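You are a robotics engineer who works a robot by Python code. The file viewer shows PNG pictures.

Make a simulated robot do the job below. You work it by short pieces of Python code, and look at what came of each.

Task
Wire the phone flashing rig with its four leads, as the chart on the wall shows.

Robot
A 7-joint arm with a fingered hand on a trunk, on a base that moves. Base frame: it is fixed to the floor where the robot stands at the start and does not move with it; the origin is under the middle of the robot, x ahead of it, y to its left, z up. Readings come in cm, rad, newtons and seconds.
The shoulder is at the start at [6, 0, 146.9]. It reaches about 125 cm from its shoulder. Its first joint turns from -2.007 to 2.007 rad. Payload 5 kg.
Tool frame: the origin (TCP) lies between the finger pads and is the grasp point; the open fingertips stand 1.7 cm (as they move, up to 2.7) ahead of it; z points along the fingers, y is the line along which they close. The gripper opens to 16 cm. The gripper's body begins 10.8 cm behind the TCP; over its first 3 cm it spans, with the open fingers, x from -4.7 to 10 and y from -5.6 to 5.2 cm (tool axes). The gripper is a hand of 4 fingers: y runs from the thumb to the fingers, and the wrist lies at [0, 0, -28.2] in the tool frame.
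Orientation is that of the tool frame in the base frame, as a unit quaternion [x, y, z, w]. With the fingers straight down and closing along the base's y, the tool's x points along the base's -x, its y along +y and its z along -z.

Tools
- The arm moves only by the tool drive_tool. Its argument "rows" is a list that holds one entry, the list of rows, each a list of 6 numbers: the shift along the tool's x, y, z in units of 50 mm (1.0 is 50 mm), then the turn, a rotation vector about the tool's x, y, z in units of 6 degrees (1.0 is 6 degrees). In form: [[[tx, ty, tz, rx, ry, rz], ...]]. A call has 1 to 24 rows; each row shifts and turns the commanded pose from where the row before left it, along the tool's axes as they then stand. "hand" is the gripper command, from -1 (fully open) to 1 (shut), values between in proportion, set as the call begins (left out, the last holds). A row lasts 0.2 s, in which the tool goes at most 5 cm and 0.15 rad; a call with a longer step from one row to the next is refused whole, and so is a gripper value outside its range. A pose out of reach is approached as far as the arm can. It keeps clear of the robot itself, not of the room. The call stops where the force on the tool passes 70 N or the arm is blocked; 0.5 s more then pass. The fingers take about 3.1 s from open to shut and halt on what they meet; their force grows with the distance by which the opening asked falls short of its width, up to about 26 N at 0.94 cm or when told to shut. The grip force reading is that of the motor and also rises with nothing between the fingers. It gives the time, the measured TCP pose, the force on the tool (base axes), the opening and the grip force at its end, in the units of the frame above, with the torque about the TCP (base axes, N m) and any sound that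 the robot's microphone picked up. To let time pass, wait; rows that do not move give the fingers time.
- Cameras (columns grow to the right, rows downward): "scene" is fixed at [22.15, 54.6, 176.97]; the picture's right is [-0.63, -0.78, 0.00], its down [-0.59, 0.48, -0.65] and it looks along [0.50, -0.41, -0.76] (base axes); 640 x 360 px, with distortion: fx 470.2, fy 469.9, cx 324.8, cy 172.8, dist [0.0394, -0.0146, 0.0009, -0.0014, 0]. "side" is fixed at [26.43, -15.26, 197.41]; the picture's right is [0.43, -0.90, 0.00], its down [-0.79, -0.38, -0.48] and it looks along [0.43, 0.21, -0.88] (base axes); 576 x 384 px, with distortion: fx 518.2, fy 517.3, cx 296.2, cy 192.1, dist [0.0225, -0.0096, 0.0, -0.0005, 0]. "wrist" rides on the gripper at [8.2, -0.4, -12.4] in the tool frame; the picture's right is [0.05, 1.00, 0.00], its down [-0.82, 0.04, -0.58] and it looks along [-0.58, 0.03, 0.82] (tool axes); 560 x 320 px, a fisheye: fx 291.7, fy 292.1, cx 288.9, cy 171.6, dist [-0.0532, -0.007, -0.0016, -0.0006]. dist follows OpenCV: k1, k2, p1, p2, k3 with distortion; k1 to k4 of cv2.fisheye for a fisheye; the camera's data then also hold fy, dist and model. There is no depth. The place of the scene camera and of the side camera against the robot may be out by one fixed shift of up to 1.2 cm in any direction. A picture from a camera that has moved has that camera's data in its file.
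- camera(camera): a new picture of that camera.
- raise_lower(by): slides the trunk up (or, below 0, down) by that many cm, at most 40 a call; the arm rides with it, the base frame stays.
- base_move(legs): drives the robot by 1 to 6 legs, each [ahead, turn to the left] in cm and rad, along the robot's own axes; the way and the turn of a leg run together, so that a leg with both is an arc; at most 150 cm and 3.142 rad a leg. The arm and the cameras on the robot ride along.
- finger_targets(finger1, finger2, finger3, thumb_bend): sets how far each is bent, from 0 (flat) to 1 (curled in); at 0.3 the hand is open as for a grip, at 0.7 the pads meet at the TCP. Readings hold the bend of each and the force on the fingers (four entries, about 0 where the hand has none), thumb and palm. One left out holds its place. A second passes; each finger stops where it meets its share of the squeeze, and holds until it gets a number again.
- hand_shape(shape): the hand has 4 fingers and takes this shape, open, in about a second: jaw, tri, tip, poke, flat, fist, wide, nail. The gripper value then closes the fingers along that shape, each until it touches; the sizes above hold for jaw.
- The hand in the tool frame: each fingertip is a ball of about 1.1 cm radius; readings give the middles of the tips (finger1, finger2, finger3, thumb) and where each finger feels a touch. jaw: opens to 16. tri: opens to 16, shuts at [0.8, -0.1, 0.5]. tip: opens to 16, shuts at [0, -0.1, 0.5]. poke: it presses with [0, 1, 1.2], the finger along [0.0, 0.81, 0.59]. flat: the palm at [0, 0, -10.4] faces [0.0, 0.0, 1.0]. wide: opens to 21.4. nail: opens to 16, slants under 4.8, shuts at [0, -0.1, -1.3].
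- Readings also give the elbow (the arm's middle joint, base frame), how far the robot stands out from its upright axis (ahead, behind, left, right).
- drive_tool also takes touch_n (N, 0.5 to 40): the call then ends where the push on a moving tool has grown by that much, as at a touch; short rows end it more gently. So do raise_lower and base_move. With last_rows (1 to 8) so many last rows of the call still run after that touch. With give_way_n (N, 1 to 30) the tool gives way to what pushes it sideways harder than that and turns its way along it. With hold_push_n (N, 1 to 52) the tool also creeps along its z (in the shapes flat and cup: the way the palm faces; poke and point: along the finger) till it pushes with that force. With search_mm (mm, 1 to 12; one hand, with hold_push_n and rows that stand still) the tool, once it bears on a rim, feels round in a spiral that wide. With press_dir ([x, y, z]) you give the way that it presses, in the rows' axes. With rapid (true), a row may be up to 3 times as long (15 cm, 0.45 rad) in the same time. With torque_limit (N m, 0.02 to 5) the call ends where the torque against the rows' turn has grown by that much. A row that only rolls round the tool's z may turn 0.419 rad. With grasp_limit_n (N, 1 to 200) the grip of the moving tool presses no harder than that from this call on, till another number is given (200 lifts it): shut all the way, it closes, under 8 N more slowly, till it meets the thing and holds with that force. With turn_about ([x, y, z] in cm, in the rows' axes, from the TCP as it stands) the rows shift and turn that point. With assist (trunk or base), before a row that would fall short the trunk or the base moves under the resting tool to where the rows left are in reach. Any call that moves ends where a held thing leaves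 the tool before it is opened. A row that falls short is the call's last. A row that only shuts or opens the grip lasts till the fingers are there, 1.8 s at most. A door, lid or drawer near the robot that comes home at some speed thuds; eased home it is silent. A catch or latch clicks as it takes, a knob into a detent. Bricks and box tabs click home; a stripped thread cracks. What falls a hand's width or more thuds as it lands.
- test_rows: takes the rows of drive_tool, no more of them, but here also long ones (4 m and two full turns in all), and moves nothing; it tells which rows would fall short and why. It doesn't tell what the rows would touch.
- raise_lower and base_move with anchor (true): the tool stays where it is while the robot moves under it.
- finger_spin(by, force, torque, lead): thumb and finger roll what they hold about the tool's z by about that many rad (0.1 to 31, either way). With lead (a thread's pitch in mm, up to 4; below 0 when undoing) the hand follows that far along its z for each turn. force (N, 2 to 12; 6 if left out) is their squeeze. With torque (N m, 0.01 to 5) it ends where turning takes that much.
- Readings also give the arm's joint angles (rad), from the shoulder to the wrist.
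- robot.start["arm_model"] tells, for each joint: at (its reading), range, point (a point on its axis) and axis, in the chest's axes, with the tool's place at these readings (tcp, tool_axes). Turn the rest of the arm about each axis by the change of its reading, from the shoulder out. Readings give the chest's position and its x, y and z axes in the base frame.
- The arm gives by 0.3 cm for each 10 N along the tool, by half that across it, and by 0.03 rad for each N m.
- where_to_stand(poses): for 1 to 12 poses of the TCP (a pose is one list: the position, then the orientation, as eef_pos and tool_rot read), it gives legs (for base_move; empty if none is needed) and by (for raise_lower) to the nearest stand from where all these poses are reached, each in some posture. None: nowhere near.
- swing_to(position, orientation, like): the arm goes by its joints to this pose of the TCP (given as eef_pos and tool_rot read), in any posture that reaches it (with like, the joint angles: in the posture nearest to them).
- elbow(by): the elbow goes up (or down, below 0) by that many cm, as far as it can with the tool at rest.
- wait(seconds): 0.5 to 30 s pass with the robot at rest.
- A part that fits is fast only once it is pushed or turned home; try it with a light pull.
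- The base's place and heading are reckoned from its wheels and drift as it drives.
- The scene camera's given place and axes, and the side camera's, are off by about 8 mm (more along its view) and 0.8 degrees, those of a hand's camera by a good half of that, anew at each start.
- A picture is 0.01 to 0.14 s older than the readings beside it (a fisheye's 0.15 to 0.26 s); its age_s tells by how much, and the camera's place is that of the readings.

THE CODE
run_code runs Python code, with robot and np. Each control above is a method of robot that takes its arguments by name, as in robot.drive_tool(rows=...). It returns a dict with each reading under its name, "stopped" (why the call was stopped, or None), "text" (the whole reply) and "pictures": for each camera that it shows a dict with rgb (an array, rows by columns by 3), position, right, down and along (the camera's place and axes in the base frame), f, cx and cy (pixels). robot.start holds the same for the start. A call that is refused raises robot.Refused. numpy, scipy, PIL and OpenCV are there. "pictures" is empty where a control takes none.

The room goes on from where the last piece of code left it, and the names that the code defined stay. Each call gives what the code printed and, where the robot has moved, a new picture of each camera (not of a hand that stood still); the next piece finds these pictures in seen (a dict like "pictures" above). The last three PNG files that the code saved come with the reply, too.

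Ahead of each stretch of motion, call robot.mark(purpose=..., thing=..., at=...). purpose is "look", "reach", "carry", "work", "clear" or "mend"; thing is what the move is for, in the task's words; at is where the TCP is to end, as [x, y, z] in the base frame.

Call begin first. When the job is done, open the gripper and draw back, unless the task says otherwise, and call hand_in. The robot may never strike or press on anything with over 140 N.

Request:
begin()

```text
The code runs in /workdir/runs/start0.
t: 0.0
eef_pos: [37.99, -45.07, 105.3]
tool_rot: [0.0, 1.0, 0.0, -0.001]
contact_force: [0.7, 0.3, -0.4]
torque: [-0.03, -0.01, 0.03]
grip_width: 15.99
finger_force: 0.0
shape: jaw
bend: [0.3, 0.3, 0.3, 0.3]
finger forces: [0.1, 0.1, 0.1, 0.1, 0.0, 0.0]
fingertips: [[3.0, 9.06, 0.64], [-0.02, 9.01, 0.79], [-3.01, 8.92, 0.66], [-0.04, -9.17, 0.39]]
joint angles: [1.079, 0.841, 0.147, 2.063, -0.426, 0.267, -2.138]
elbow: [25.65, -35.07, 176.91]
trunk travel left (down, up): [-82.4, 16.6]
robot x, y, heading: [0.2, 0.26, -0.003]
stands out: [44.6, 31.0, 35.0, 55.9]
chest position: [0.01, 0.0, 147.02]
chest axes: [[1.0, 0.0, 0.0], [0.0, 1.0, 0.0002], [0.0, -0.0002, 1.0]]
at 0 s; pictures: scene, wrist, side
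```

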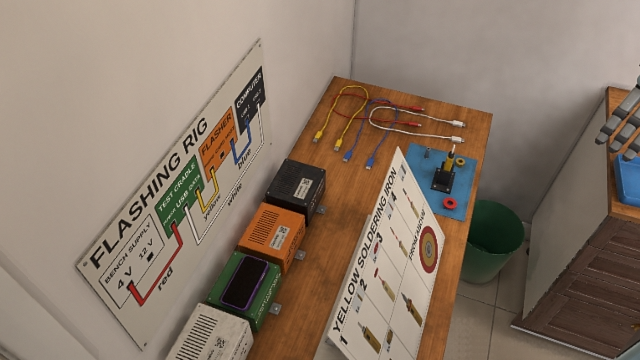

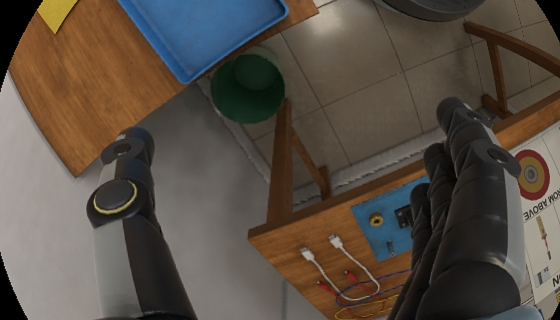

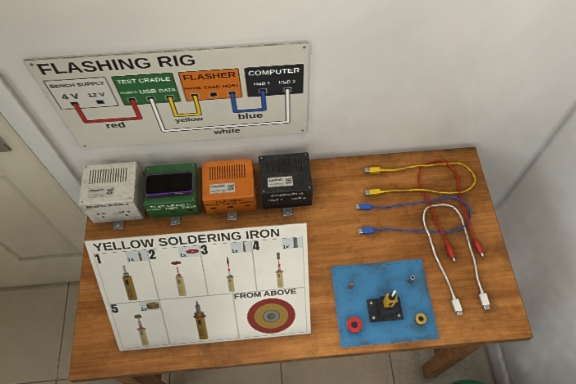

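```python
import cv2, numpy as np
from PIL import Image
print(robot.start.keys())
for k,v in robot.start['pictures'].items():
    print(k, {a:(b if a!='rgb' else b.shape) for a,b in v.items()})
print(robot.start['arm_model'])
def up(img,name,box=None,s=3):
    if box is not None:
        img=img[box[1]:box[3],box[0]:box[2]]
    im=cv2.resize(img,None,fx=s,fy=s,interpolation=cv2.INTER_CUBIC)
    Image.fromarray(im).save(name)
P=robot.start['pictures']
up(P['side']['rgb'],'a.png',(10,30,330,250),4)
up(P['side']['rgb'],'b.png',(320,130,560,360),5)
up(P['scene']['rgb'],'c.png',(60,30,500,360),3)
```

```text
dict_keys(['stopped', 'text', 't', 'eef_pos', 'tool_rot', 'contact_force', 'torque', 'grip_width', 'finger_force', 'shape', 'bend', 'finger forces', 'fingertips', 'joint angles', 'elbow', 'trunk travel left (down, up)', 'robot x, y, heading', 'stands out', 'chest position', 'chest axes', 'pictures', 'arm_model'])
scene {'position': array([ 22.15,  54.6 , 176.97]), 'right': array([-0.6262, -0.7797,  0.    ]), 'down': array([-0.5944,  0.4774, -0.6471]), 'along': array([ 0.5045, -0.4052, -0.7624]), 'f': 470.2, 'cx': 324.8, 'cy': 172.8, 'fy': 469.9, 'dist': array([ 0.0394, -0.0146,  0.0009, -0.0014,  0.    ]), 'model': 'radial', 'age_s': 0.023, 'rgb': (360, 640, 3)}
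wrist {'position': array([ 29.94, -45.61, 117.76]), 'right': array([-5.270e-02,  9.986e-01,  1.000e-04]), 'down': array([0.8153, 0.043 , 0.5774]), 'along': array([ 0.5766,  0.0305, -0.8165]), 'f': 291.7, 'cx': 288.9, 'cy': 171.6, 'fy': 292.1, 'dist': array([-0.0532, -0.007 , -0.0016, -0.0006]), 'model': 'fisheye', 'age_s': 0.201, 'rgb': (320, 560, 3)}
side {'position': array([ 26.43, -15.26, 197.41]), 'right': array([ 0.4334, -0.9012,  0.    ]), 'down': array([-0.7928, -0.3813, -0.4755]), 'along': array([ 0.4285,  0.2061, -0.8797]), 'f': 518.2, 'cx': 296.2, 'cy': 192.1, 'fy': 517.3, 'dist': array([ 0.0225, -0.0096,  0.    , -0.0005,  0.    ]), 'model': 'radial', 'age_s': 0.032, 'rgb': (384, 576, 3)}
{'at': [1.07844, 0.84107, 0.14713, 2.06246, -0.42656, 0.26651, -2.13768], 'range': [[-1.95477, 1.95477], [-0.31416, 2.70526], [-2.56563, 2.56563], [0.03491, 2.56563], [-2.86234, 2.86234], [-2.00713, 2.00713], [-3.00197, 3.00197]], 'point': [[5.99, 0.02, -9.99], [5.99, 0.02, 0.01], [11.27, -9.81, 9.99], [25.48, -34.97, 30.11], [31.0, -40.6, 16.92], [37.97, -45.03, -13.31], [37.97, -45.03, -20.31]], 'axis': [[0.0, -0.0002, -1.0], [0.8813, 0.4726, 0.0], [0.3523, -0.6567, 0.6668], [0.8255, 0.5537, 0.1092], [0.2224, -0.1413, -0.9647], [0.537, 0.8436, 0.0002], [0.0002, 0.0002, -1.0]], 'slides': [False, False, False, False, False, False, False], 'tcp': [37.98, -45.02, -41.48], 'tool_axes': [[-1.0, 0.0, -0.0002], [0.0, 1.0, 0.0002], [0.0002, 0.0002, -1.0]]}
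at 0 s; pictures: a.png, b.png, c.png
```

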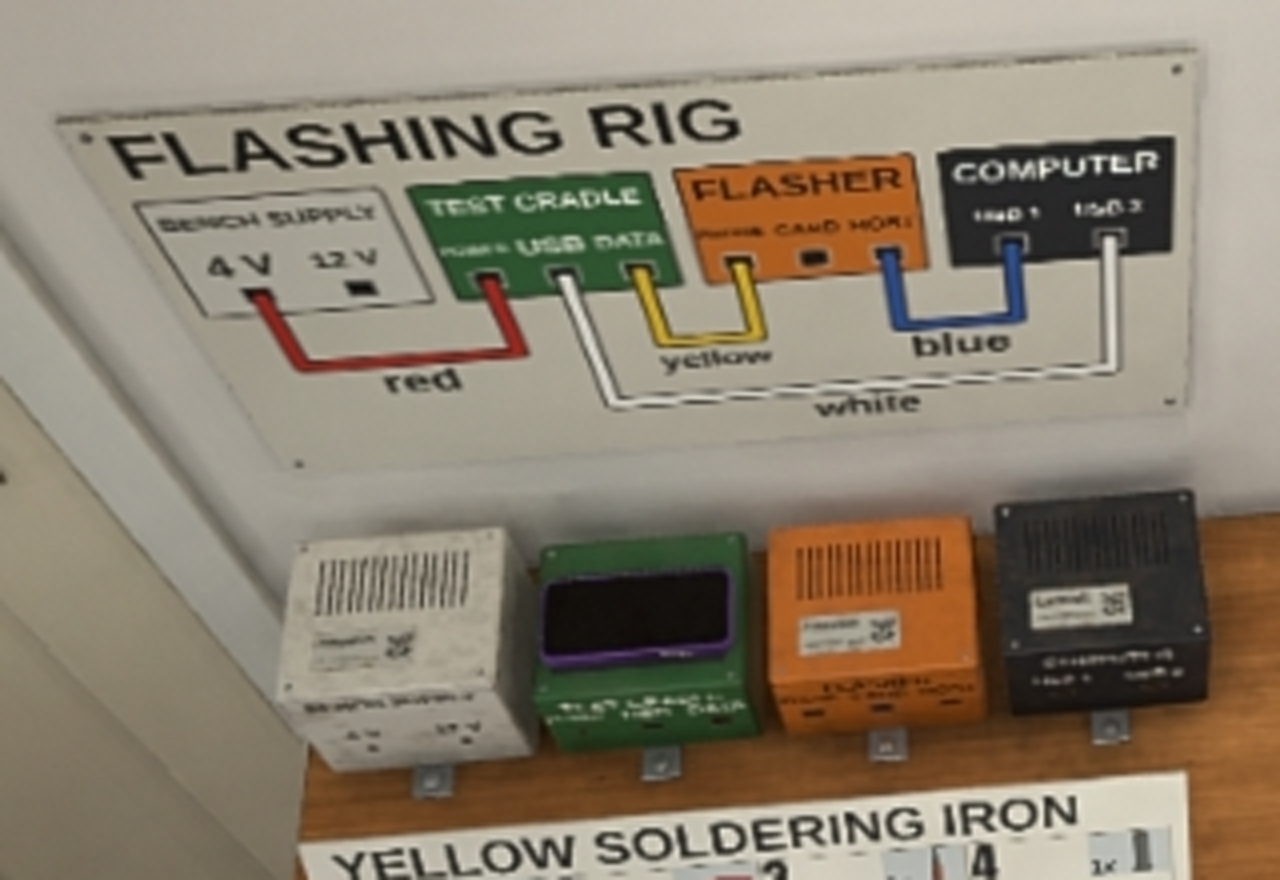

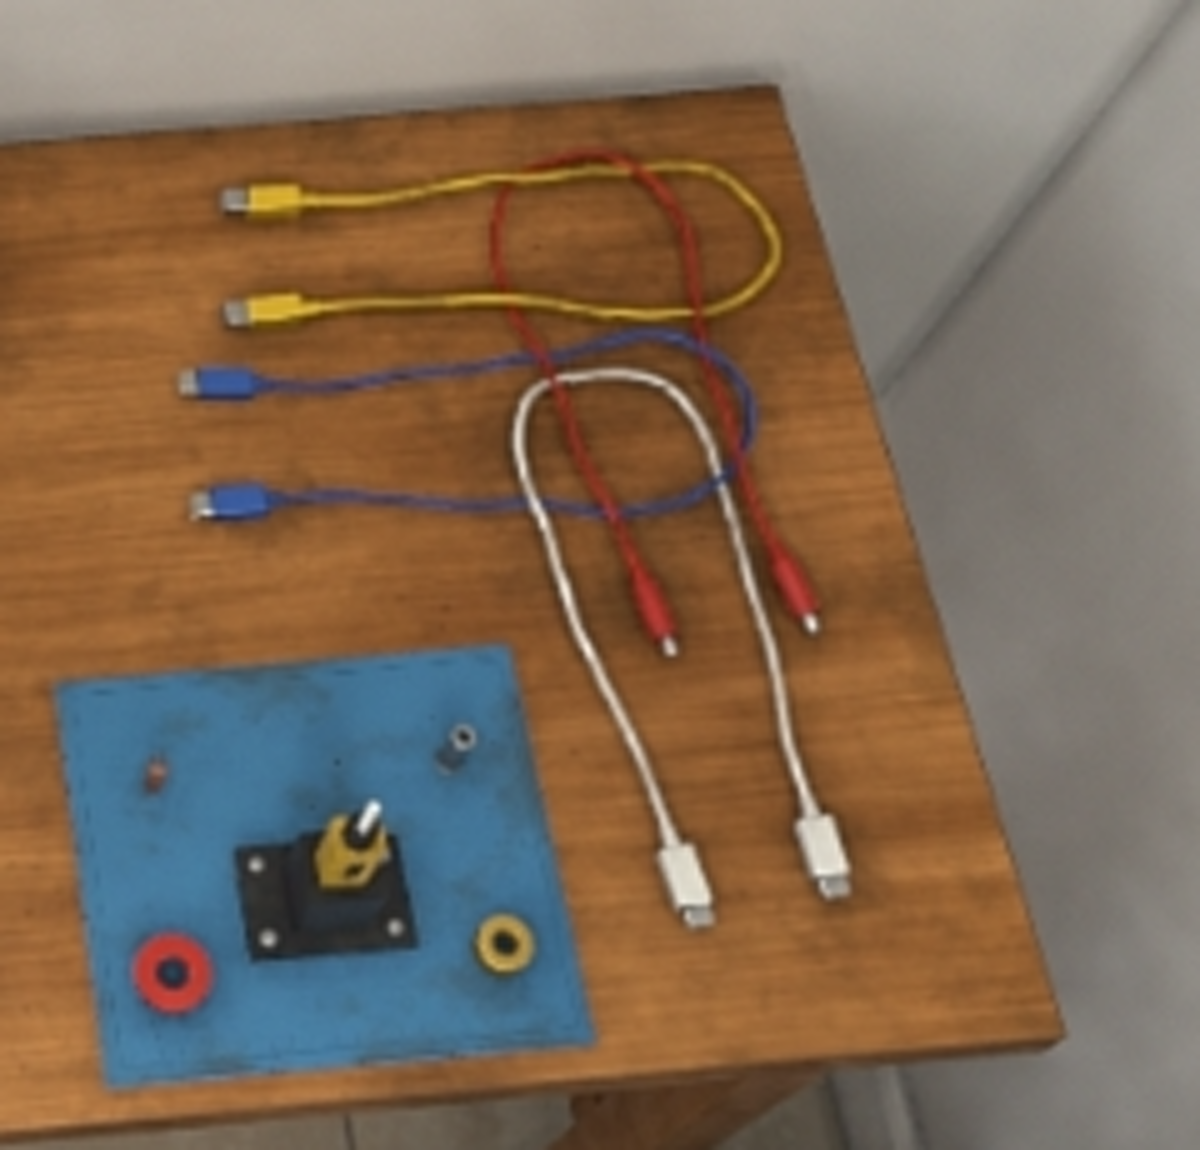

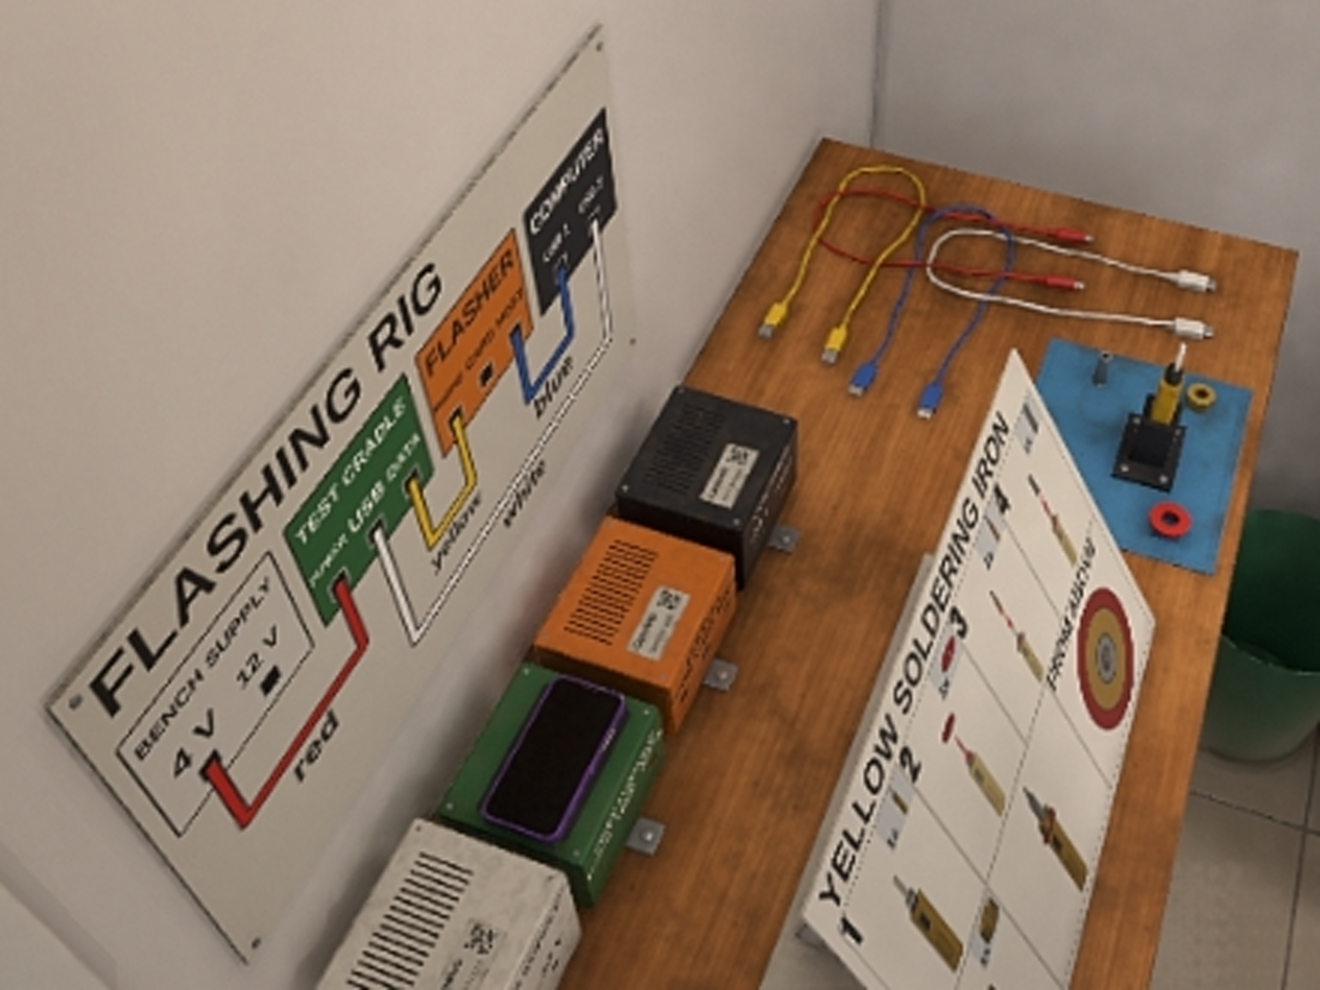

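```python
from scipy.spatial.transform import Rotation as Rot
from scipy.optimize import least_squares
np.set_printoptions(precision=3,suppress=True,linewidth=160)
def Kof(c): return np.array([[c['f'],0,c['cx']],[0,c['fy'],c['cy']],[0,0,1.]])
def Rof(c):
    R=np.array([c['right'],c['down'],c['along']],float).T
    u,s,vt=np.linalg.svd(R); return u@vt
def ray(c,uv):
    p=np.array(uv,float).reshape(-1,1,2)
    if c['model']=='fisheye': n=cv2.fisheye.undistortPoints(p,Kof(c),np.array(c['dist'],float))
    else: n=cv2.undistortPoints(p,Kof(c),np.array(c['dist'],float))
    n=n.reshape(-1,2); d=np.c_[n,np.ones(len(n))]@Rof(c).T
    d/=np.linalg.norm(d,axis=1)[:,None]
    return d[0] if np.ndim(uv)==1 else d
def proj(c,X):
    X0=np.array(X,float); Xc=(X0.reshape(-1,3)-c['position'])@Rof(c)
    if c['model']=='fisheye':
        r=np.hypot(Xc[:,0],Xc[:,1]); th=np.arctan2(r,Xc[:,2]); k=c['dist']
        td=th*(1+k[0]*th**2+k[1]*th**4+k[2]*th**6+k[3]*th**8)
        uv=np.c_[c['f']*td*Xc[:,0]/np.maximum(r,1e-9)+c['cx'],c['fy']*td*Xc[:,1]/np.maximum(r,1e-9)+c['cy']]
    else:
        uv=cv2.projectPoints(Xc,np.zeros(3),np.zeros(3),Kof(c),np.array(c['dist'],float))[0].reshape(-1,2)
    return uv[0] if X0.ndim==1 else uv
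def onz(c,uv,z):
    d=ray(c,uv); o=np.array(c['position'])
    if d.ndim==1: return o+d*(z-o[2])/d[2]
    return o+d*((z-o[2])/d[:,2])[:,None]
def tri(obs):
    A=np.zeros((3,3));b=np.zeros(3)
    for c,uv in obs:
        d=ray(c,uv);M=np.eye(3)-np.outer(d,d);A+=M;b+=M@c['position']
    X=np.linalg.solve(A,b)
    return X,[np.round(proj(c,X)-uv,1) for c,uv in obs]
def avg(cam,n=8):
    L=[robot.camera(camera=cam)['pictures'][cam] for i in range(n)]
    c=dict(L[-1]); c['rgb']=np.mean([l['rgb'].astype(float) for l in L],0).round().astype(np.uint8); return c
S0=avg('side'); C0=avg('scene')
def A(x,y): return ((x+.5)/4-.5+10,(y+.5)/4-.5+30)
def B(x,y): return ((x+.5)/5-.5+320,(y+.5)/5-.5+130)
def Cc(x,y): return ((x+.5)/3-.5+60,(y+.5)/3-.5+30)
pts={'tab far right':(B(778,86),Cc(824,138)),'tab near right':(B(1063,1038),Cc(1298,251)),
'yel1 tip':(B(224,201),Cc(763,335)),'yel2 tip':(B(224,314),Cc(829,361)),'blu1':(B(180,383),Cc(855,394)),'blu2':(B(192,506),Cc(925,417)),
'red1':(B(671,653),Cc(1083,285)),'red2':(B(813,631),Cc(1094,238)),'wh1':(B(701,924),Cc(1213,333)),'wh2':(B(837,895),Cc(1216,286)),
'blk top BR':(A(1192,490),Cc(677,385)),'blk top FR':(A(1208,638),Cc(797,418)),'blk top FL':(A(1005,654),Cc(744,533)),'blk top BL':(A(994,505),Cc(615,499)),
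'tabK':(A(1109,728),Cc(786,539)),'tabO':(A(887,745),Cc(721,675)),'tabG':(A(660,764),Cc(647,836)),
'sign TR':(A(1186,772),Cc(1015,348)),'sign TL':(A(299,845),Cc(803,915)),'sign BR':((311,333),Cc(1155,621)),
'chart TR':(A(1197,50),Cc(600,24)),'chart TL':(A(57,120),Cc(46,708)),
'mat FR':(B(510,645),Cc(1051,338)),'mat NR':(B(595,1043),Cc(1252,390)),'mat NL':(B(107,1087),Cc(1213,574)),'iron tip':(B(375,803),Cc(1184,344))}
for k,(a,b) in pts.items(): print(k,*tri([(S0,a),(C0,b)]))
up(S0['rgb'],'a.png',(70,145,200,240),10)
up(S0['rgb'],'b.png',(195,140,325,235),10)
up(S0['rgb'],'c.png',None,2)
```

```text
tab far right [116.646 -25.217  80.417] [array([-0.1,  0.3]), array([-0.2, -0.2])]
tab near right [ 73.094 -51.041  80.103] [array([-0.1,  0.5]), array([-0.3, -0.2])]
yel1 tip [96.616 -1.225 81.24 ] [array([-0. ,  0.3]), array([-0.2, -0.2])]
yel2 tip [90.114 -3.808 81.478] [array([-0.2,  0.8]), array([-0.5, -0.5])]
blu1 [85.718 -3.261 81.09 ] [array([-0.2,  0.7]), array([-0.5, -0.5])]
blu2 [79.705 -6.389 81.064] [array([-0.2,  0.8]), array([-0.5, -0.6])]
red1 [ 82.553 -29.782  81.149] [array([-0.1,  0.5]), array([-0.3, -0.3])]
red2 [ 86.531 -35.508  81.234] [array([-0.1,  0.5]), array([-0.3, -0.3])]
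wh1 [ 70.677 -34.996  80.7  ] [array([-0.2,  1. ]), array([-0.6, -0.6])]
wh2 [ 74.667 -40.141  80.738] [array([-0.2,  0.9]), array([-0.5, -0.5])]
blk top BR [90.607 12.475 88.889] [array([-0.1,  0.4]), array([-0.2, -0.3])]
blk top FR [81.275  7.081 89.224] [array([-0.1,  0.6]), array([-0.4, -0.5])]
blk top FL [75.021 17.481 89.01 ] [array([-0.3,  1.2]), array([-0.9, -0.9])]
blk top BL [84.374 23.146 88.398] [array([-0.2,  1. ]), array([-0.8, -0.8])]
tabK [76.999 11.689 80.885] [array([-0.1,  0.6]), array([-0.4, -0.4])]
tabO [70.024 23.683 80.752] [array([-0.1,  0.5]), array([-0.4, -0.4])]
tabG [62.774 35.691 80.824] [array([-0.1,  0.5]), array([-0.4, -0.4])]
sign TR [ 64.935   1.214 107.165] [array([-0.3,  1.3]), array([-0.9, -0.9])]
sign TL [ 43.532  37.152 107.087] [array([-0.5,  1.3]), array([-1.2, -1.3])]
sign BR [52.306 -6.417 80.718] [array([-0.2,  0.8]), array([-0.6, -0.5])]
chart TR [ 93.142  14.12  123.253] [array([-0. ,  0.4]), array([-0.2, -0.3])]
chart TL [ 65.932  60.511 122.93 ] [array([-0. ,  0.8]), array([-0.8, -0.8])]
mat FR [ 79.935 -22.83   80.379] [array([-0.1,  0.7]), array([-0.4, -0.4])]
mat NR [ 63.691 -32.389  80.392] [array([-0.2,  0.6]), array([-0.4, -0.4])]
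mat NL [ 52.437 -13.64   80.603] [array([-0.2,  0.8]), array([-0.5, -0.5])]
iron tip [ 64.342 -19.219  94.691] [array([-0.3,  1.3]), array([-0.8, -0.8])]
at 0 s; pictures: a.png, b.png, c.png
```

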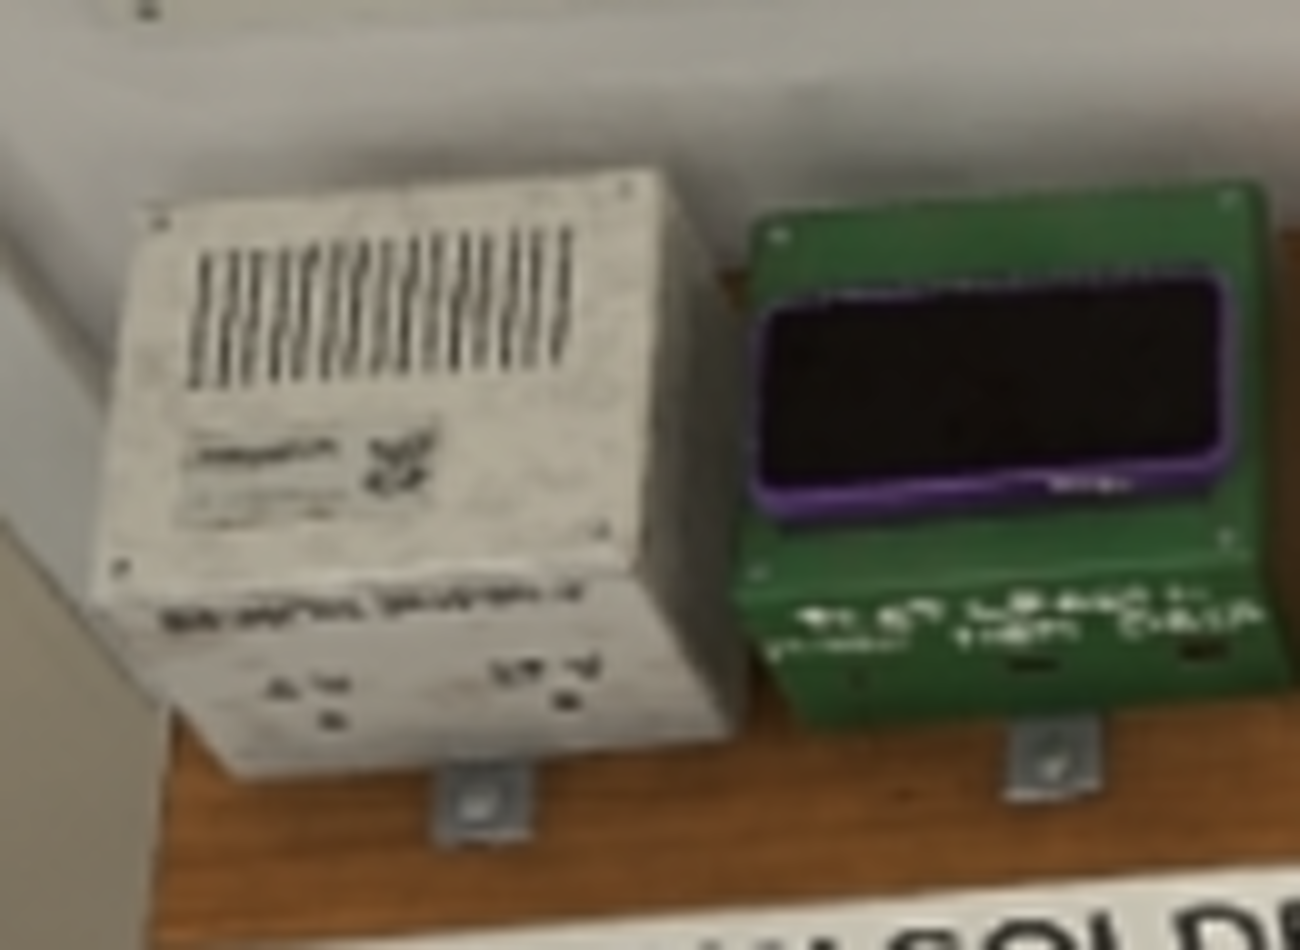

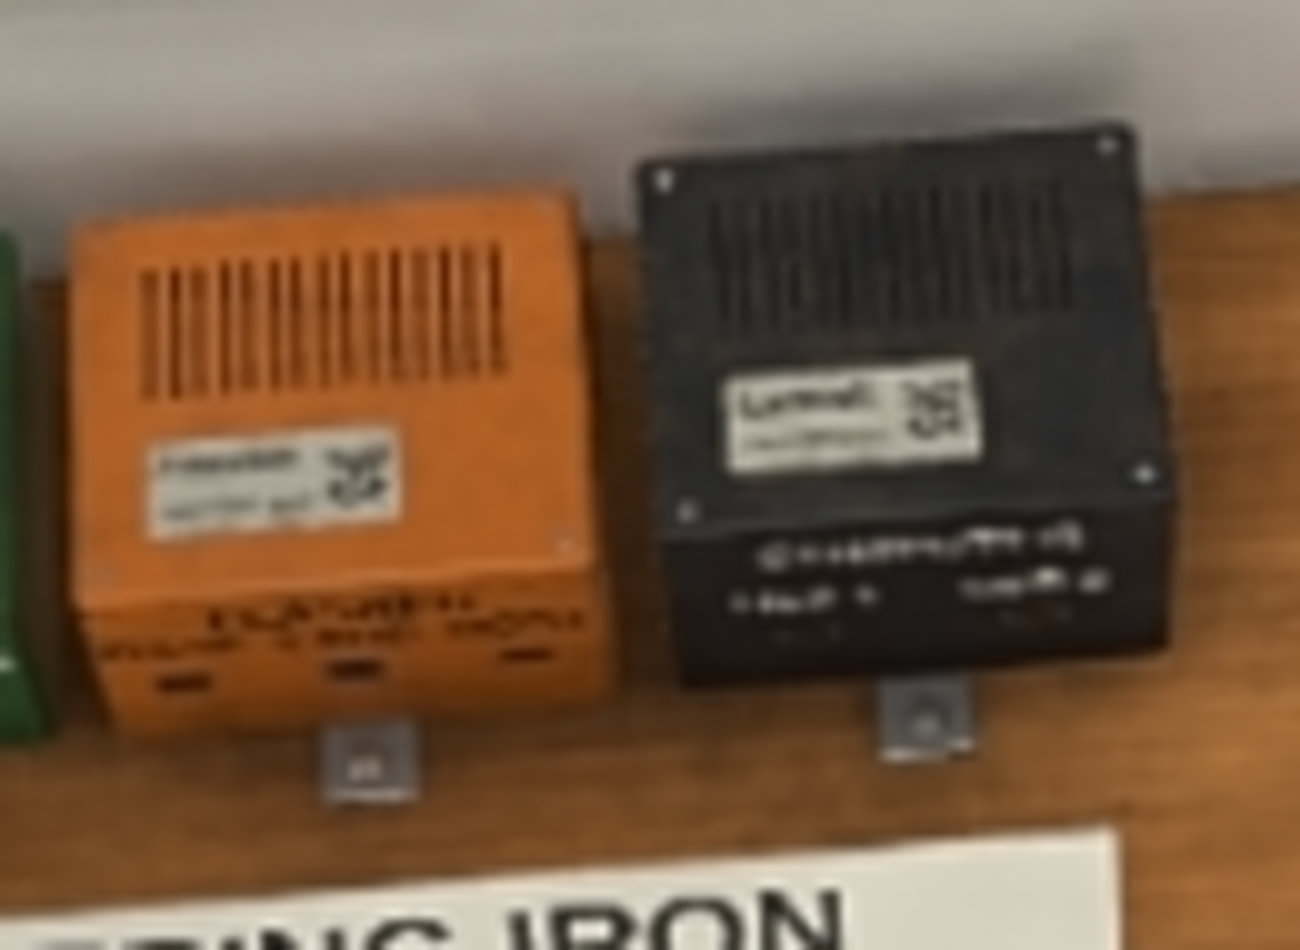

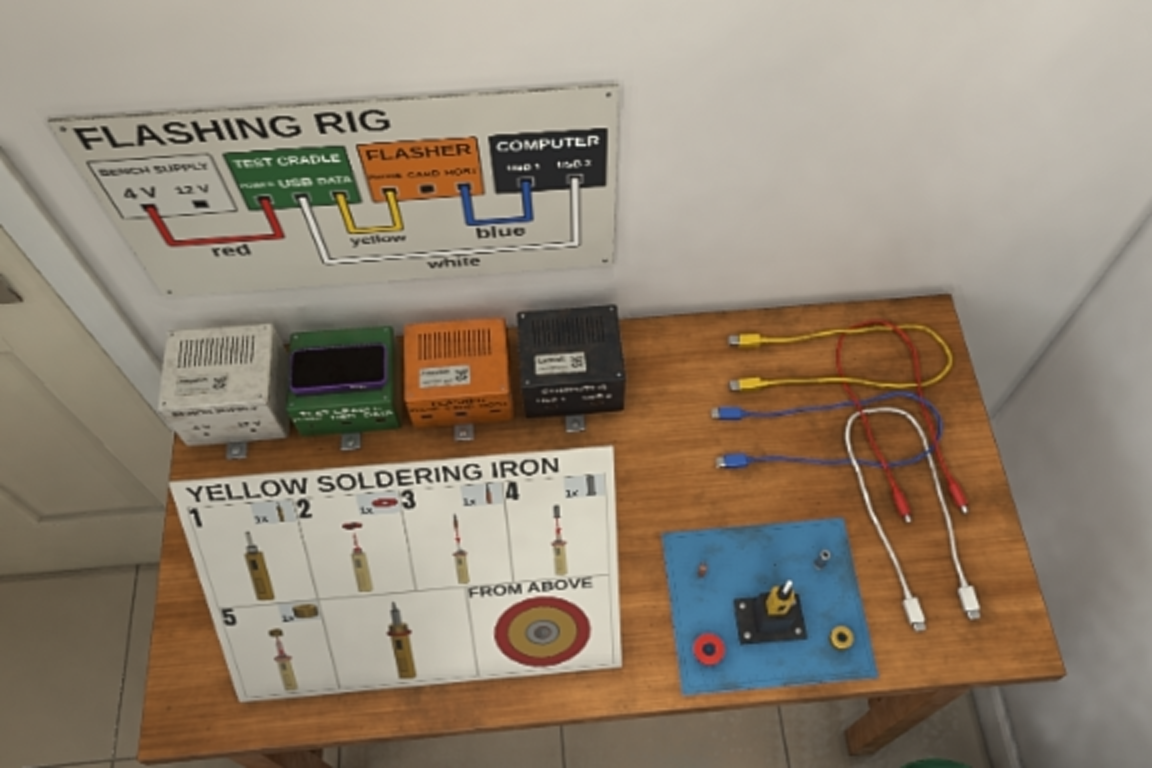

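```python
S0=avg('side',24); C0=avg('scene',24)
def upl(img,name,box,s,g=1.0):
    im=img[box[1]:box[3],box[0]:box[2]]
    im=cv2.resize(im,None,fx=s,fy=s,interpolation=cv2.INTER_LANCZOS4)
    if g!=1: im=(255*(im/255.)**g).astype(np.uint8)
    Image.fromarray(im).save(name)
upl(S0['rgb'],'a.png',(405,152,495,262),11)
upl(C0['rgb'],'b.png',(305,75,475,175),8)
upl(C0['rgb'],'c.png',(290,190,420,360),6)
ang=np.radians(30.6)
U=np.array([np.cos(ang),np.sin(ang),0]);V=np.array([-np.sin(ang),np.cos(ang),0]);Z=np.array([0,0,1.])
TB=np.array([U,V,Z])
def T(X): return np.array(X)@TB.T
def W(X): return np.array(X)@TB
for k,(a,b) in pts.items(): print(k,T(tri([(S0,a),(C0,b)])[0]))
def onu(c,uv,u):
    d=ray(c,uv);o=np.array(c['position']); return o+d*(u-o@U)/(d@U)
def A2(x,y): return ((x+.5)/10-.5+70,(y+.5)/10-.5+145)
def B2(x,y): return ((x+.5)/10-.5+195,(y+.5)/10-.5+140)
print('bottom edges')
for k,p in {'wL':A2(238,778),'wR':A2(732,738),'gL':A2(808,730),'gR':A2(1290,688),'oL':B2(122,738),'oR':B2(612,695),'kL':B2(683,690),'kR':B2(1168,648)}.items(): print(k,T(onz(S0,p,80.4)))
print('sockets/top')
for k,p in {'4V':A2(332,720),'12V':A2(567,701),'POWER':A2(858,677),'USB':A2(1033,664),'DATA':A2(1203,651),'PHONE':B2(184,683),'CARD':B2(356,669),'HOST':B2(527,655),'USB1':B2(808,633),'USB2':B2(1037,615),'wtop':A2(632,568),'gtop':A2(1255,560),'otop':B2(600,562),'ktop':B2(1175,495)}.items(): print(k,T(onu(S0,p,73.4)))
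```

```text
tab far right [ 87.565 -81.083  80.417]
tab near right [ 36.933 -81.141  80.103]
yel1 tip [ 82.538 -50.236  81.24 ]
yel2 tip [ 75.626 -49.149  81.478]
blu1 [ 72.121 -46.441  81.09 ]
blu2 [ 65.353 -46.072  81.064]
red1 [ 55.897 -67.658  81.149]
red2 [ 56.405 -74.611  81.234]
wh1 [ 43.02 -66.1   80.7 ]
wh2 [ 43.836 -72.56   80.738]
blk top BR [ 84.34  -35.385  88.889]
blk top FR [ 73.562 -35.278  89.224]
blk top FL [ 73.472 -23.142  89.01 ]
blk top BL [ 84.407 -23.027  88.398]
tabK [ 72.227 -29.135  80.885]
tabO [ 72.329 -15.26   80.752]
tabG [72.2   -1.234 80.824]
sign TR [ 56.51  -32.009 107.165]
sign TL [ 56.381   9.819 107.087]
sign BR [ 41.756 -32.149  80.718]
chart TR [ 87.358 -35.259 123.253]
chart TL [ 87.553  18.522 122.93 ]
mat FR [ 57.182 -60.341  80.379]
mat NR [ 38.334 -60.3    80.392]
mat NL [ 38.191 -38.433  80.603]
iron tip [ 45.598 -49.295  94.691]
bottom edges
wL [73.794 18.822 80.4  ]
wR [73.847  6.736 80.4  ]
gL [73.907  4.867 80.4  ]
gR [74.045 -7.084 80.4  ]
oL [73.868 -9.13  80.4  ]
oR [ 74.019 -21.429  80.4  ]
kL [ 74.006 -23.22   80.4  ]
kR [ 74.143 -35.53   80.4  ]
sockets/top
4V [73.4   15.362 83.913]
12V [73.4    9.744 83.967]
POWER [73.4    2.745 84.059]
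USB [73.4   -1.466 84.039]
DATA [73.4   -5.577 84.039]
PHONE [ 73.4   -11.189  84.058]
CARD [ 73.4   -15.388  84.103]
HOST [ 73.4   -19.574  84.154]
USB1 [ 73.4   -26.473  84.183]
USB2 [ 73.4   -32.119  84.212]
wtop [73.4    6.415 90.441]
gtop [73.4   -7.603 88.527]
otop [ 73.4   -21.682  88.678]
ktop [ 73.4   -35.378  89.855]
at 0 s; pictures: a.png, b.png, c.png
```

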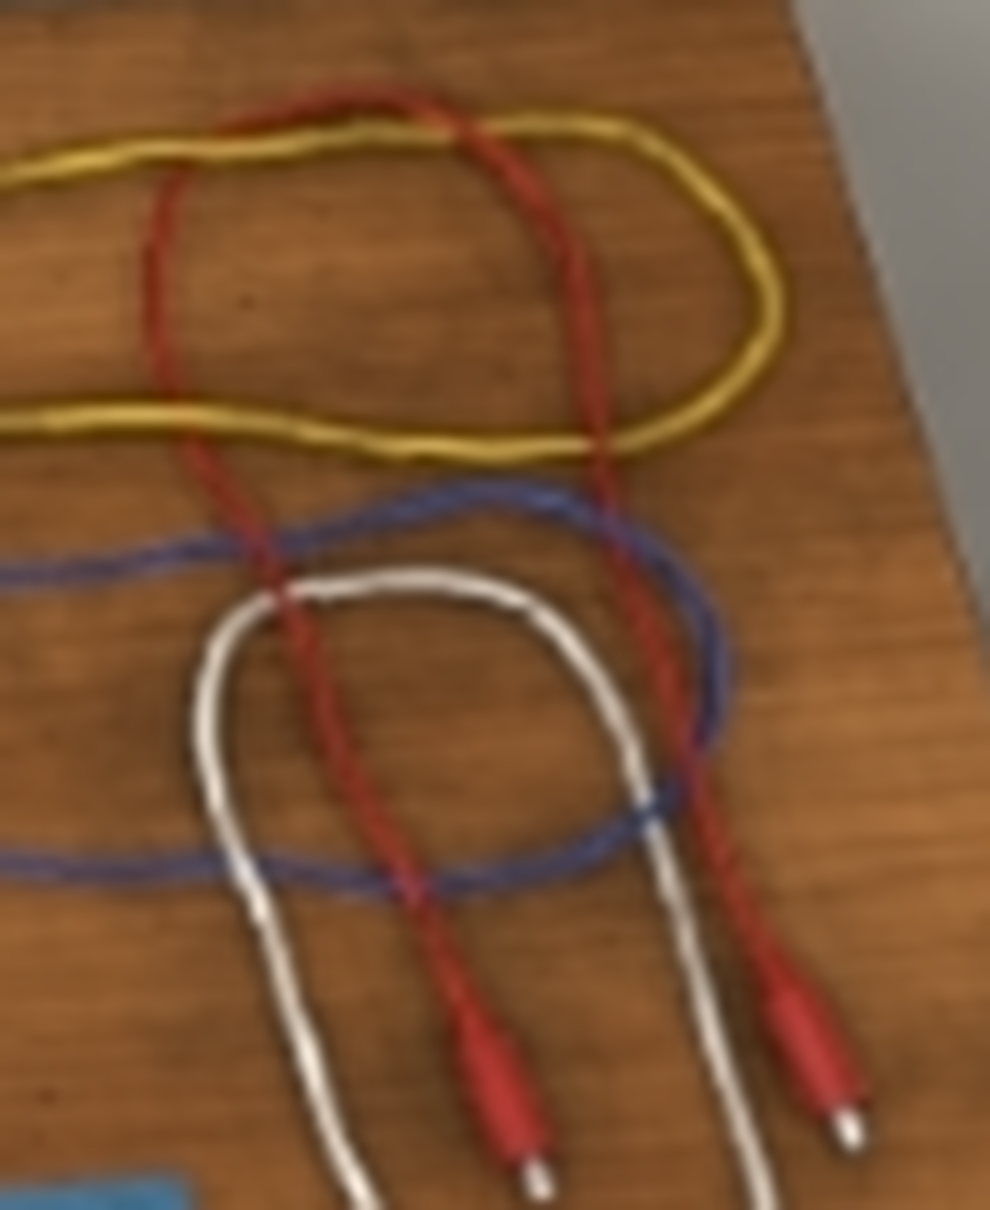

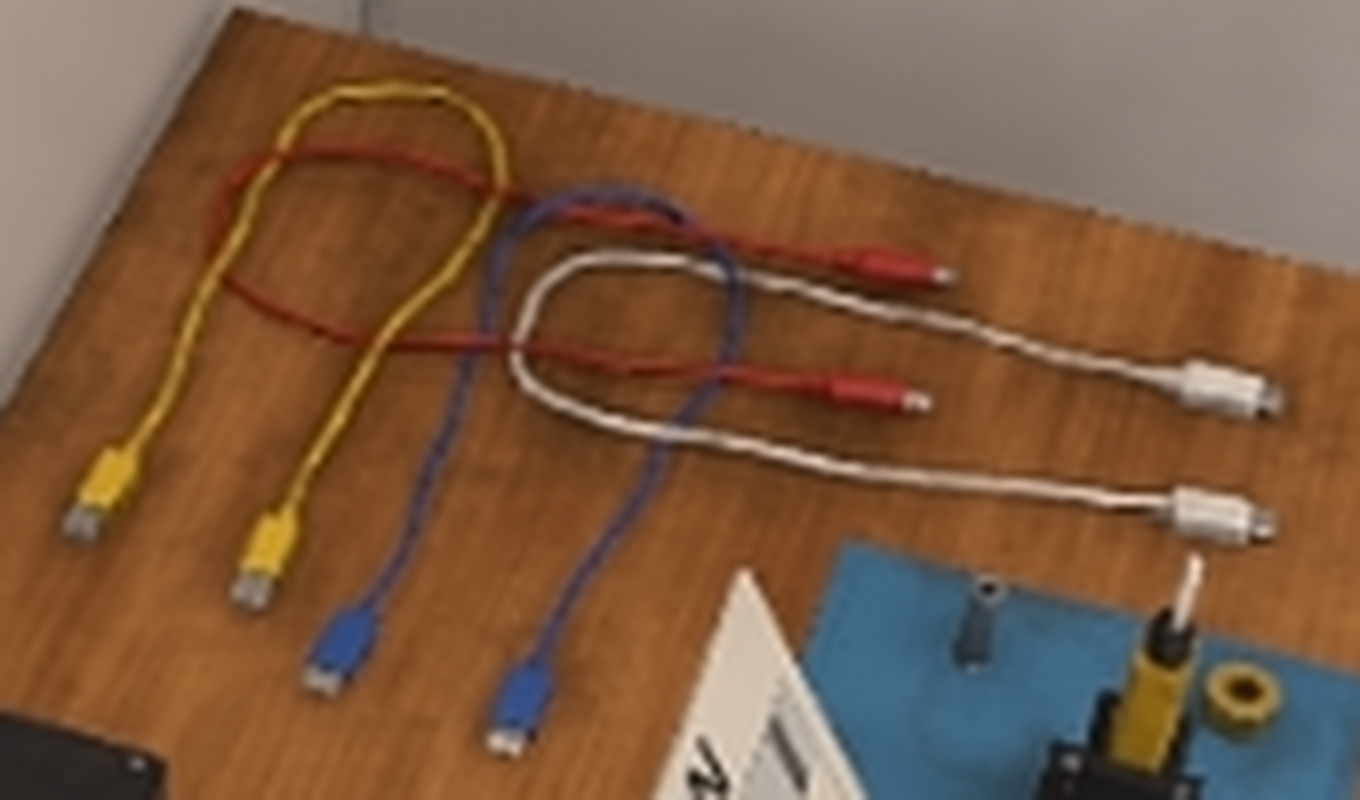

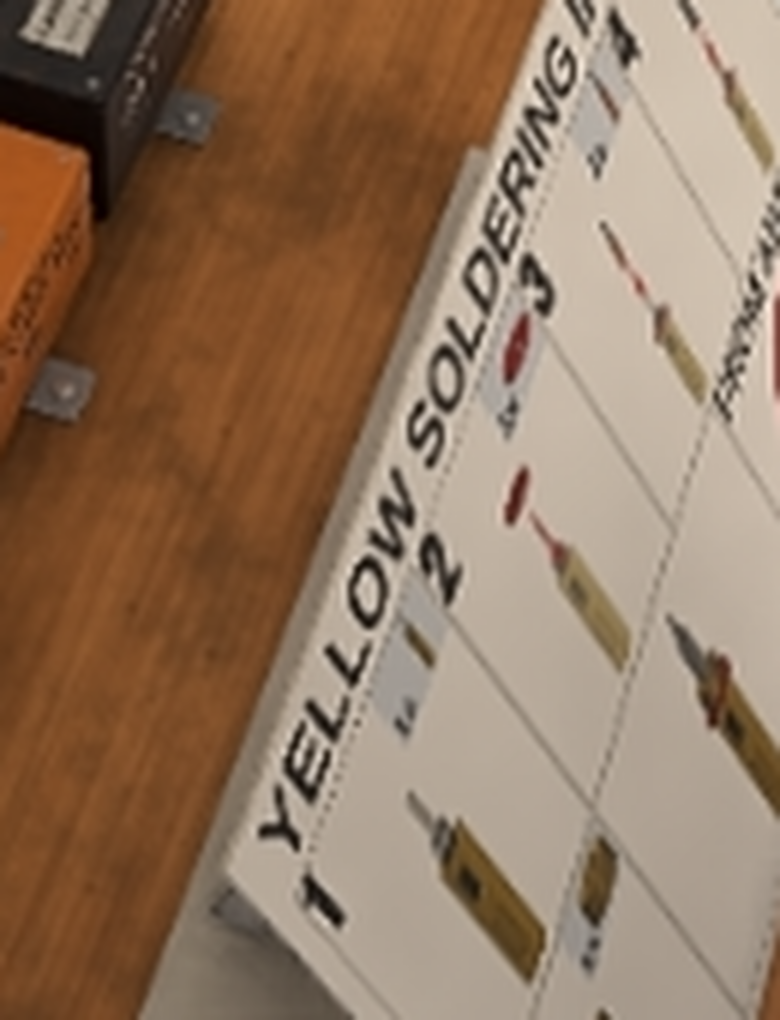

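```python
AM=robot.start['arm_model']
q0=np.array(AM['at']);qr=np.array(AM['range']);AP=np.array(AM['point']);AX=np.array(AM['axis']);AX/=np.linalg.norm(AX,axis=1)[:,None]
R0=np.array(AM['tool_axes']).T
def fk(q,chest):
    R=np.eye(3);t=np.zeros(3);J=[]
    for i in range(7):
        J.append(R@AP[i]+t+chest)
        Ri=Rot.from_rotvec(AX[i]*(q[i]-q0[i])).as_matrix()
        t=R@(AP[i]-Ri@AP[i])+t;R=R@Ri
    return R@np.array(AM['tcp'])+t+chest,R@R0,J
def Rt(yaw,tilt,roll=0):
    # yaw: heading of plug in the table frame (deg; 0 = into the sockets), tilt: fingers lean forward
    y=np.radians(yaw);t=np.radians(tilt)
    a=np.cos(y)*U+np.sin(y)*V; s=np.cross(Z,a)
    R=np.array([-(np.cos(t)*a+np.sin(t)*Z),s,-np.cos(t)*Z+np.sin(t)*a]).T
    return Rot.from_rotvec(a*np.radians(roll)).as_matrix()@R
def ik(p,R,chest,qi,w=0.02):
    def f(q):
        P_,R_,_=fk(q,chest); return np.r_[P_-p,30*Rot.from_matrix(R_@R.T).as_rotvec(),w*(q-qi)]
    s=least_squares(f,np.clip(qi,qr[:,0]+.01,qr[:,1]-.01),bounds=(qr[:,0],qr[:,1])); return s.x,np.linalg.norm(s.fun[:6])
for hz in (147,135,125):
    ch=np.array([0,0,hz]);print('chest',hz)
    for nm,p,yaw,qi in [('red',(58,-67.7,81),-180,[.3,1.3,0,1,0,.7,1]),('white',(45.5,-66,81),-180,[.3,1.3,0,1,0,.7,1]),('yel2',(75.6,-52,81),90,[0,1.3,0,1,0,.7,-2.9]),('blu2',(65.3,-49,81),90,[0,1.3,0,1,0,.7,-2.9]),('4V',(71,15.4,84),0,[-.5,1,0,1.5,0,.5,-1.3]),('USB2',(71,-32,84),0,[0,1,0,1.5,0,.5,-1.3])]:
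        q,e=ik(W(p),Rt(yaw,13),ch,np.array(qi,float));J=fk(q,ch)[2]
        print(nm,q,round(e,2),'elb',T(J[3]),'wr',T(J[5]))
print('sign plate',T(onz(C0,((472+.5)/6-.5+290,(148+.5)/6-.5+190),80.6)),T(onz(C0,((140+.5)/6-.5+290,(1015+.5)/6-.5+190),80.6)))
print('wall corner',T(onu(C0,(354,40),87.8)),T(onu(S0,(540,150),87.8)))
print('sleeve',T(onz(S0,B(448,765),80.5)),'copper',T(onz(S0,B(152,787),80.5)))
```

```text
chest 147
red [ 0.28   1.79  -0.072  0.408 -0.104  1.103  0.821] 0.0 elb [ 37.743 -37.998 131.965] wr [ 64.344 -67.693 108.446]
white [ 0.356  1.525 -0.08   1.054 -0.149  0.711  0.792] 0.0 elb [ 36.417 -42.142 144.992] wr [ 51.844 -65.993 108.446]
yel2 [ 0.565  1.833  1.147  1.026 -1.571  0.992 -3.002] 9.47 elb [ 30.356 -43.782 132.342] wr [ 70.845 -48.602 110.436]
blu2 [ 0.729  1.805  1.083  1.258 -1.571  0.996 -3.002] 6.15 elb [ 23.376 -47.692 133.44 ] wr [ 63.154 -48.855 109.799]
4V [-0.899  1.309 -0.079  1.645  0.047 -0.025 -1.266] 0.0 elb [ 51.373  14.251 155.772] wr [ 64.657  15.396 111.447]
USB2 [ 0.034  1.34   0.152  1.535 -0.391  0.079 -1.732] 0.0 elb [ 47.303 -29.151 154.262] wr [ 64.658 -32.004 111.447]
chest 135
red [ 0.271  1.475 -0.062  0.814 -0.122  1.012  0.828] 0.0 elb [ 39.698 -39.331 135.477] wr [ 64.344 -67.693 108.446]
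white [ 0.354  1.298 -0.075  1.257 -0.16   0.733  0.784] 0.0 elb [ 35.982 -41.424 144.324] wr [ 51.844 -65.993 108.446]
yel2 [ 0.633  1.762  1.31   1.134 -1.571  1.189 -3.002] 8.0 elb [ 28.191 -46.254 124.431] wr [ 71.931 -50.433 109.874]
blu2 [ 0.81   1.755  1.272  1.376 -1.571  1.211 -3.002] 4.88 elb [ 20.173 -49.695 124.636] wr [ 63.874 -50.447 109.399]
4V [-0.903  1.081 -0.086  1.798  0.02   0.049 -1.253] 0.0 elb [ 48.271  13.26  154.683] wr [ 64.657  15.396 111.447]
USB2 [ 0.061  1.121  0.186  1.69  -0.366  0.15  -1.744] 0.0 elb [ 44.359 -28.605 152.906] wr [ 64.658 -32.004 111.447]
chest 125
red [ 0.27   1.299 -0.057  0.958 -0.129  1.044  0.821] 0.0 elb [ 39.156 -38.666 134.242] wr [ 64.344 -67.693 108.446]
white [ 0.355  1.13  -0.07   1.36  -0.164  0.796  0.77 ] 0.0 elb [ 34.529 -39.719 142.392] wr [ 51.844 -65.993 108.446]
yel2 [ 0.667  1.722  1.465  1.186 -1.571  1.36  -3.002] 7.09 elb [ 26.98  -47.428 117.049] wr [ 72.458 -51.672 109.546]
blu2 [ 0.85   1.742  1.457  1.434 -1.571  1.408 -3.002] 3.99 elb [ 18.483 -50.485 116.003] wr [ 64.248 -51.583 109.163]
4V [-0.904  0.897 -0.088  1.878 -0.02   0.153 -1.229] 0.0 elb [ 44.175  11.699 152.79 ] wr [ 64.657  15.396 111.447]
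USB2 [ 0.096  0.949  0.234  1.77  -0.326  0.248 -1.773] 0.0 elb [ 40.509 -27.568 150.685] wr [ 64.658 -32.004 111.447]
sign plate [ 60.72  -31.931  80.6  ] [60.671  5.73  80.6  ]
wall corner [  87.8   -102.381   80.321] [  87.8   -100.727   76.027]
sleeve [ 51.65  -56.284  80.5  ] copper [ 51.765 -42.343  80.5  ]
at 0 s; pictures: none, as the robot has not moved
```

```python
from scipy.spatial.transform import Slerp
from scipy.interpolate import CubicSpline, PchipInterpolator
ST={'r':robot.start}
def cur():
    r=ST['r']; return np.array(r['eef_pos'],float),Rot.from_quat(r['tool_rot']).as_matrix()
def ytr(R):
    # yaw, tilt, roll of a tool frame (inverse of Rt)
    a=np.cross(R[:,1],Z);a/=np.linalg.norm(a)
    yaw=np.degrees(np.arctan2(a@V,a@U)); roll=np.degrees(np.arcsin(R[2,1]))
    R2=Rot.from_rotvec(-a*np.radians(roll)).as_matrix()@R
    return np.array([yaw,np.degrees(np.arctan2(R2[:,2]@a,-R2[2,2])),roll])
def show(r):
    ST['r']=r;p,R=cur()
    print('t',r['t'],'stop',r['stopped'],'| uvz',T(p),'ytr',ytr(R).round(1),'F',T(r['contact_force']).round(1),'w',r['grip_width'],'gf',r['finger_force'],'ff',r['finger forces'])
    print('   q',r['joint angles'],'elb',T(r['elbow']).round(0),'chest',r['chest position'][2])
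    known=('t:','eef_pos','tool_rot','contact_force','torque','grip_width','finger_force','shape','bend','finger forces','fingertips','joint angles','elbow','trunk travel','robot x','stands out','chest','at ')
    for l in r['text'].split('\n'):
        if l.strip() and not l.startswith(known): print('   >',l)
    return r
def poses2rows(ps,start=None):
    p,R=cur() if start is None else start;rows=[]
    for p2,R2 in ps:
        rows.append(list(R.T@(p2-p)/5)+list(np.degrees(Rot.from_matrix(R.T@R2).as_rotvec())/6));p,R=p2,R2
    return [[float(x) for x in r] for r in rows]
def path(wps,vmax=4.2,wmax=0.14,ease=True,yaw0=None,start=None):
    # wps: list of (u,v,z,yaw,tilt[,roll]); smooth curve from the present pose
    p,R=cur() if start is None else start;y=ytr(R)
    wps=[list(w)+[0]*(6-len(w)) for w in wps]
    ref=wps[0][3] if yaw0 is None else yaw0
    y[0]+=360*np.round((ref-y[0])/360)
    K=np.array([list(T(p))+list(y)]+wps,float)
    d=np.maximum(np.linalg.norm(np.diff(K[:,:3],axis=0),axis=1)/vmax,np.radians(np.linalg.norm(np.diff(K[:,3:],axis=0),axis=1))/wmax)
    s=np.r_[0,np.cumsum(np.maximum(d,1e-3))]
    f=PchipInterpolator(s,K) if len(K)>2 else (lambda x:K[0]+np.outer(x/s[-1],K[1]-K[0]))
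    ss=np.linspace(0,s[-1],600);Q=f(ss)
    dd=np.maximum(np.linalg.norm(np.diff(Q[:,:3],axis=0),axis=1)/vmax,np.radians(np.linalg.norm(np.diff(Q[:,3:],axis=0),axis=1))/wmax)
    L=np.r_[0,np.cumsum(dd+1e-9)]
    n=max(1,int(np.ceil(L[-1]+(1.0 if ease and L[-1]>1.2 else 0))))
    w=np.ones(n)
    if ease and n>=3: w[0]=w[-1]=.5
    tt=np.cumsum(w)/w.sum()*L[-1]
    Q=f(np.interp(tt,L,ss))
    return [(W(q[:3]),Rt(*q[3:])) for q in Q]
def run(ps,**kw):
    rows=poses2rows(ps)
    n=int(np.ceil(len(rows)/24));m=int(np.ceil(len(rows)/n))
    for i in range(0,len(rows),m):
        r=robot.drive_tool(rows=[rows[i:i+m]],**kw);ST['r']=r
        if r['stopped']: break
    return show(r)
def test(ps):
    rows=poses2rows(ps);print(len(rows),'rows');print(robot.test_rows(rows=[rows[:24]])['text'])
def mark(purpose,thing,uvz): robot.mark(purpose=purpose,thing=thing,at=[float(round(x,1)) for x in W(uvz[:3])])
print(T(cur()[0]),ytr(cur()[1]))
ps=path([(58.3,-67.7,111,-175,13)]);test(ps)
```

```text
[  9.757 -58.132 105.3  ] [-30.6    -0.115   0.   ]
20 rows
every row is in reach
fingertips at the last pose, as now bent (base frame): [[92.1, -34.3, 109.9], [89.7, -36.0, 110.5], [87.4, -37.7, 111.2], [79.2, -21.1, 110.8]]
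at 0 s; pictures: scene, wrist, side
```

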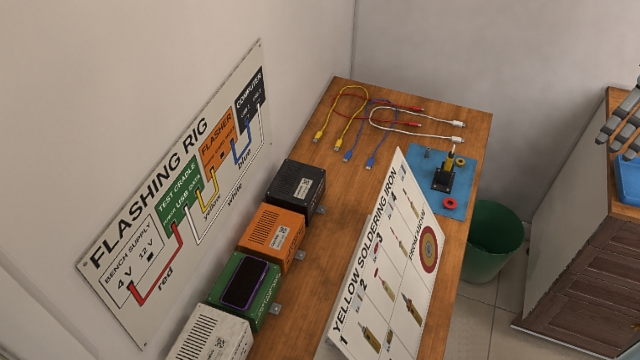

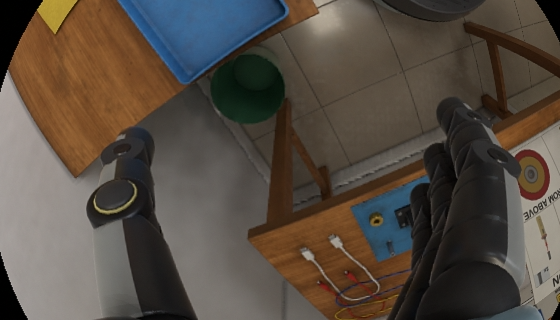

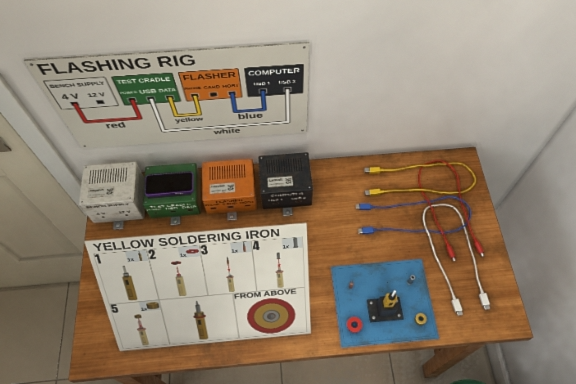

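```python
mark('reach','red lead, first plug',(58.3,-67.7,94))
r=show(robot.hand_shape(shape='nail'));print(r['text'])
```

```text
t 0.9 stop None | uvz [  9.757 -58.132 105.31 ] ytr [-30.6  -0.1   0. ] F [ 0.2 -0.   0.1] w 15.99 gf 0.1 ff [0.0, 0.0, 0.0, 0.0, 0.0, 0.1]
   q [1.079, 0.841, 0.147, 2.063, -0.426, 0.267, -2.138] elb [  4. -43. 177.] chest 147.02
t: 0.9
eef_pos: [37.99, -45.07, 105.31]
tool_rot: [0.0, 1.0, 0.0, -0.001]
contact_force: [0.2, 0.1, 0.1]
torque: [-0.02, 0.01, 0.0]
grip_width: 15.99
finger_force: 0.1
shape: nail
bend: [0.03, 0.3, 0.03, 0.25]
finger forces: [0.0, 0.0, 0.0, 0.0, 0.0, 0.1]
fingertips: [[2.99, 12.3, -1.31], [-0.02, 9.01, 0.79], [-3.01, 12.32, -1.41], [0.07, -9.37, 0.38]]
joint angles: [1.079, 0.841, 0.147, 2.063, -0.426, 0.267, -2.138]
elbow: [25.65, -35.07, 176.91]
trunk travel left (down, up): [-82.4, 16.6]
robot x, y, heading: [0.2, 0.26, -0.003]
stands out: [44.6, 31.0, 35.0, 55.9]
chest position: [0.01, -0.01, 147.02]
chest axes: [[1.0, 0.0, -0.0001], [0.0, 1.0, 0.0002], [0.0001, -0.0002, 1.0]]
at 1 s; pictures: scene, wrist, side
```

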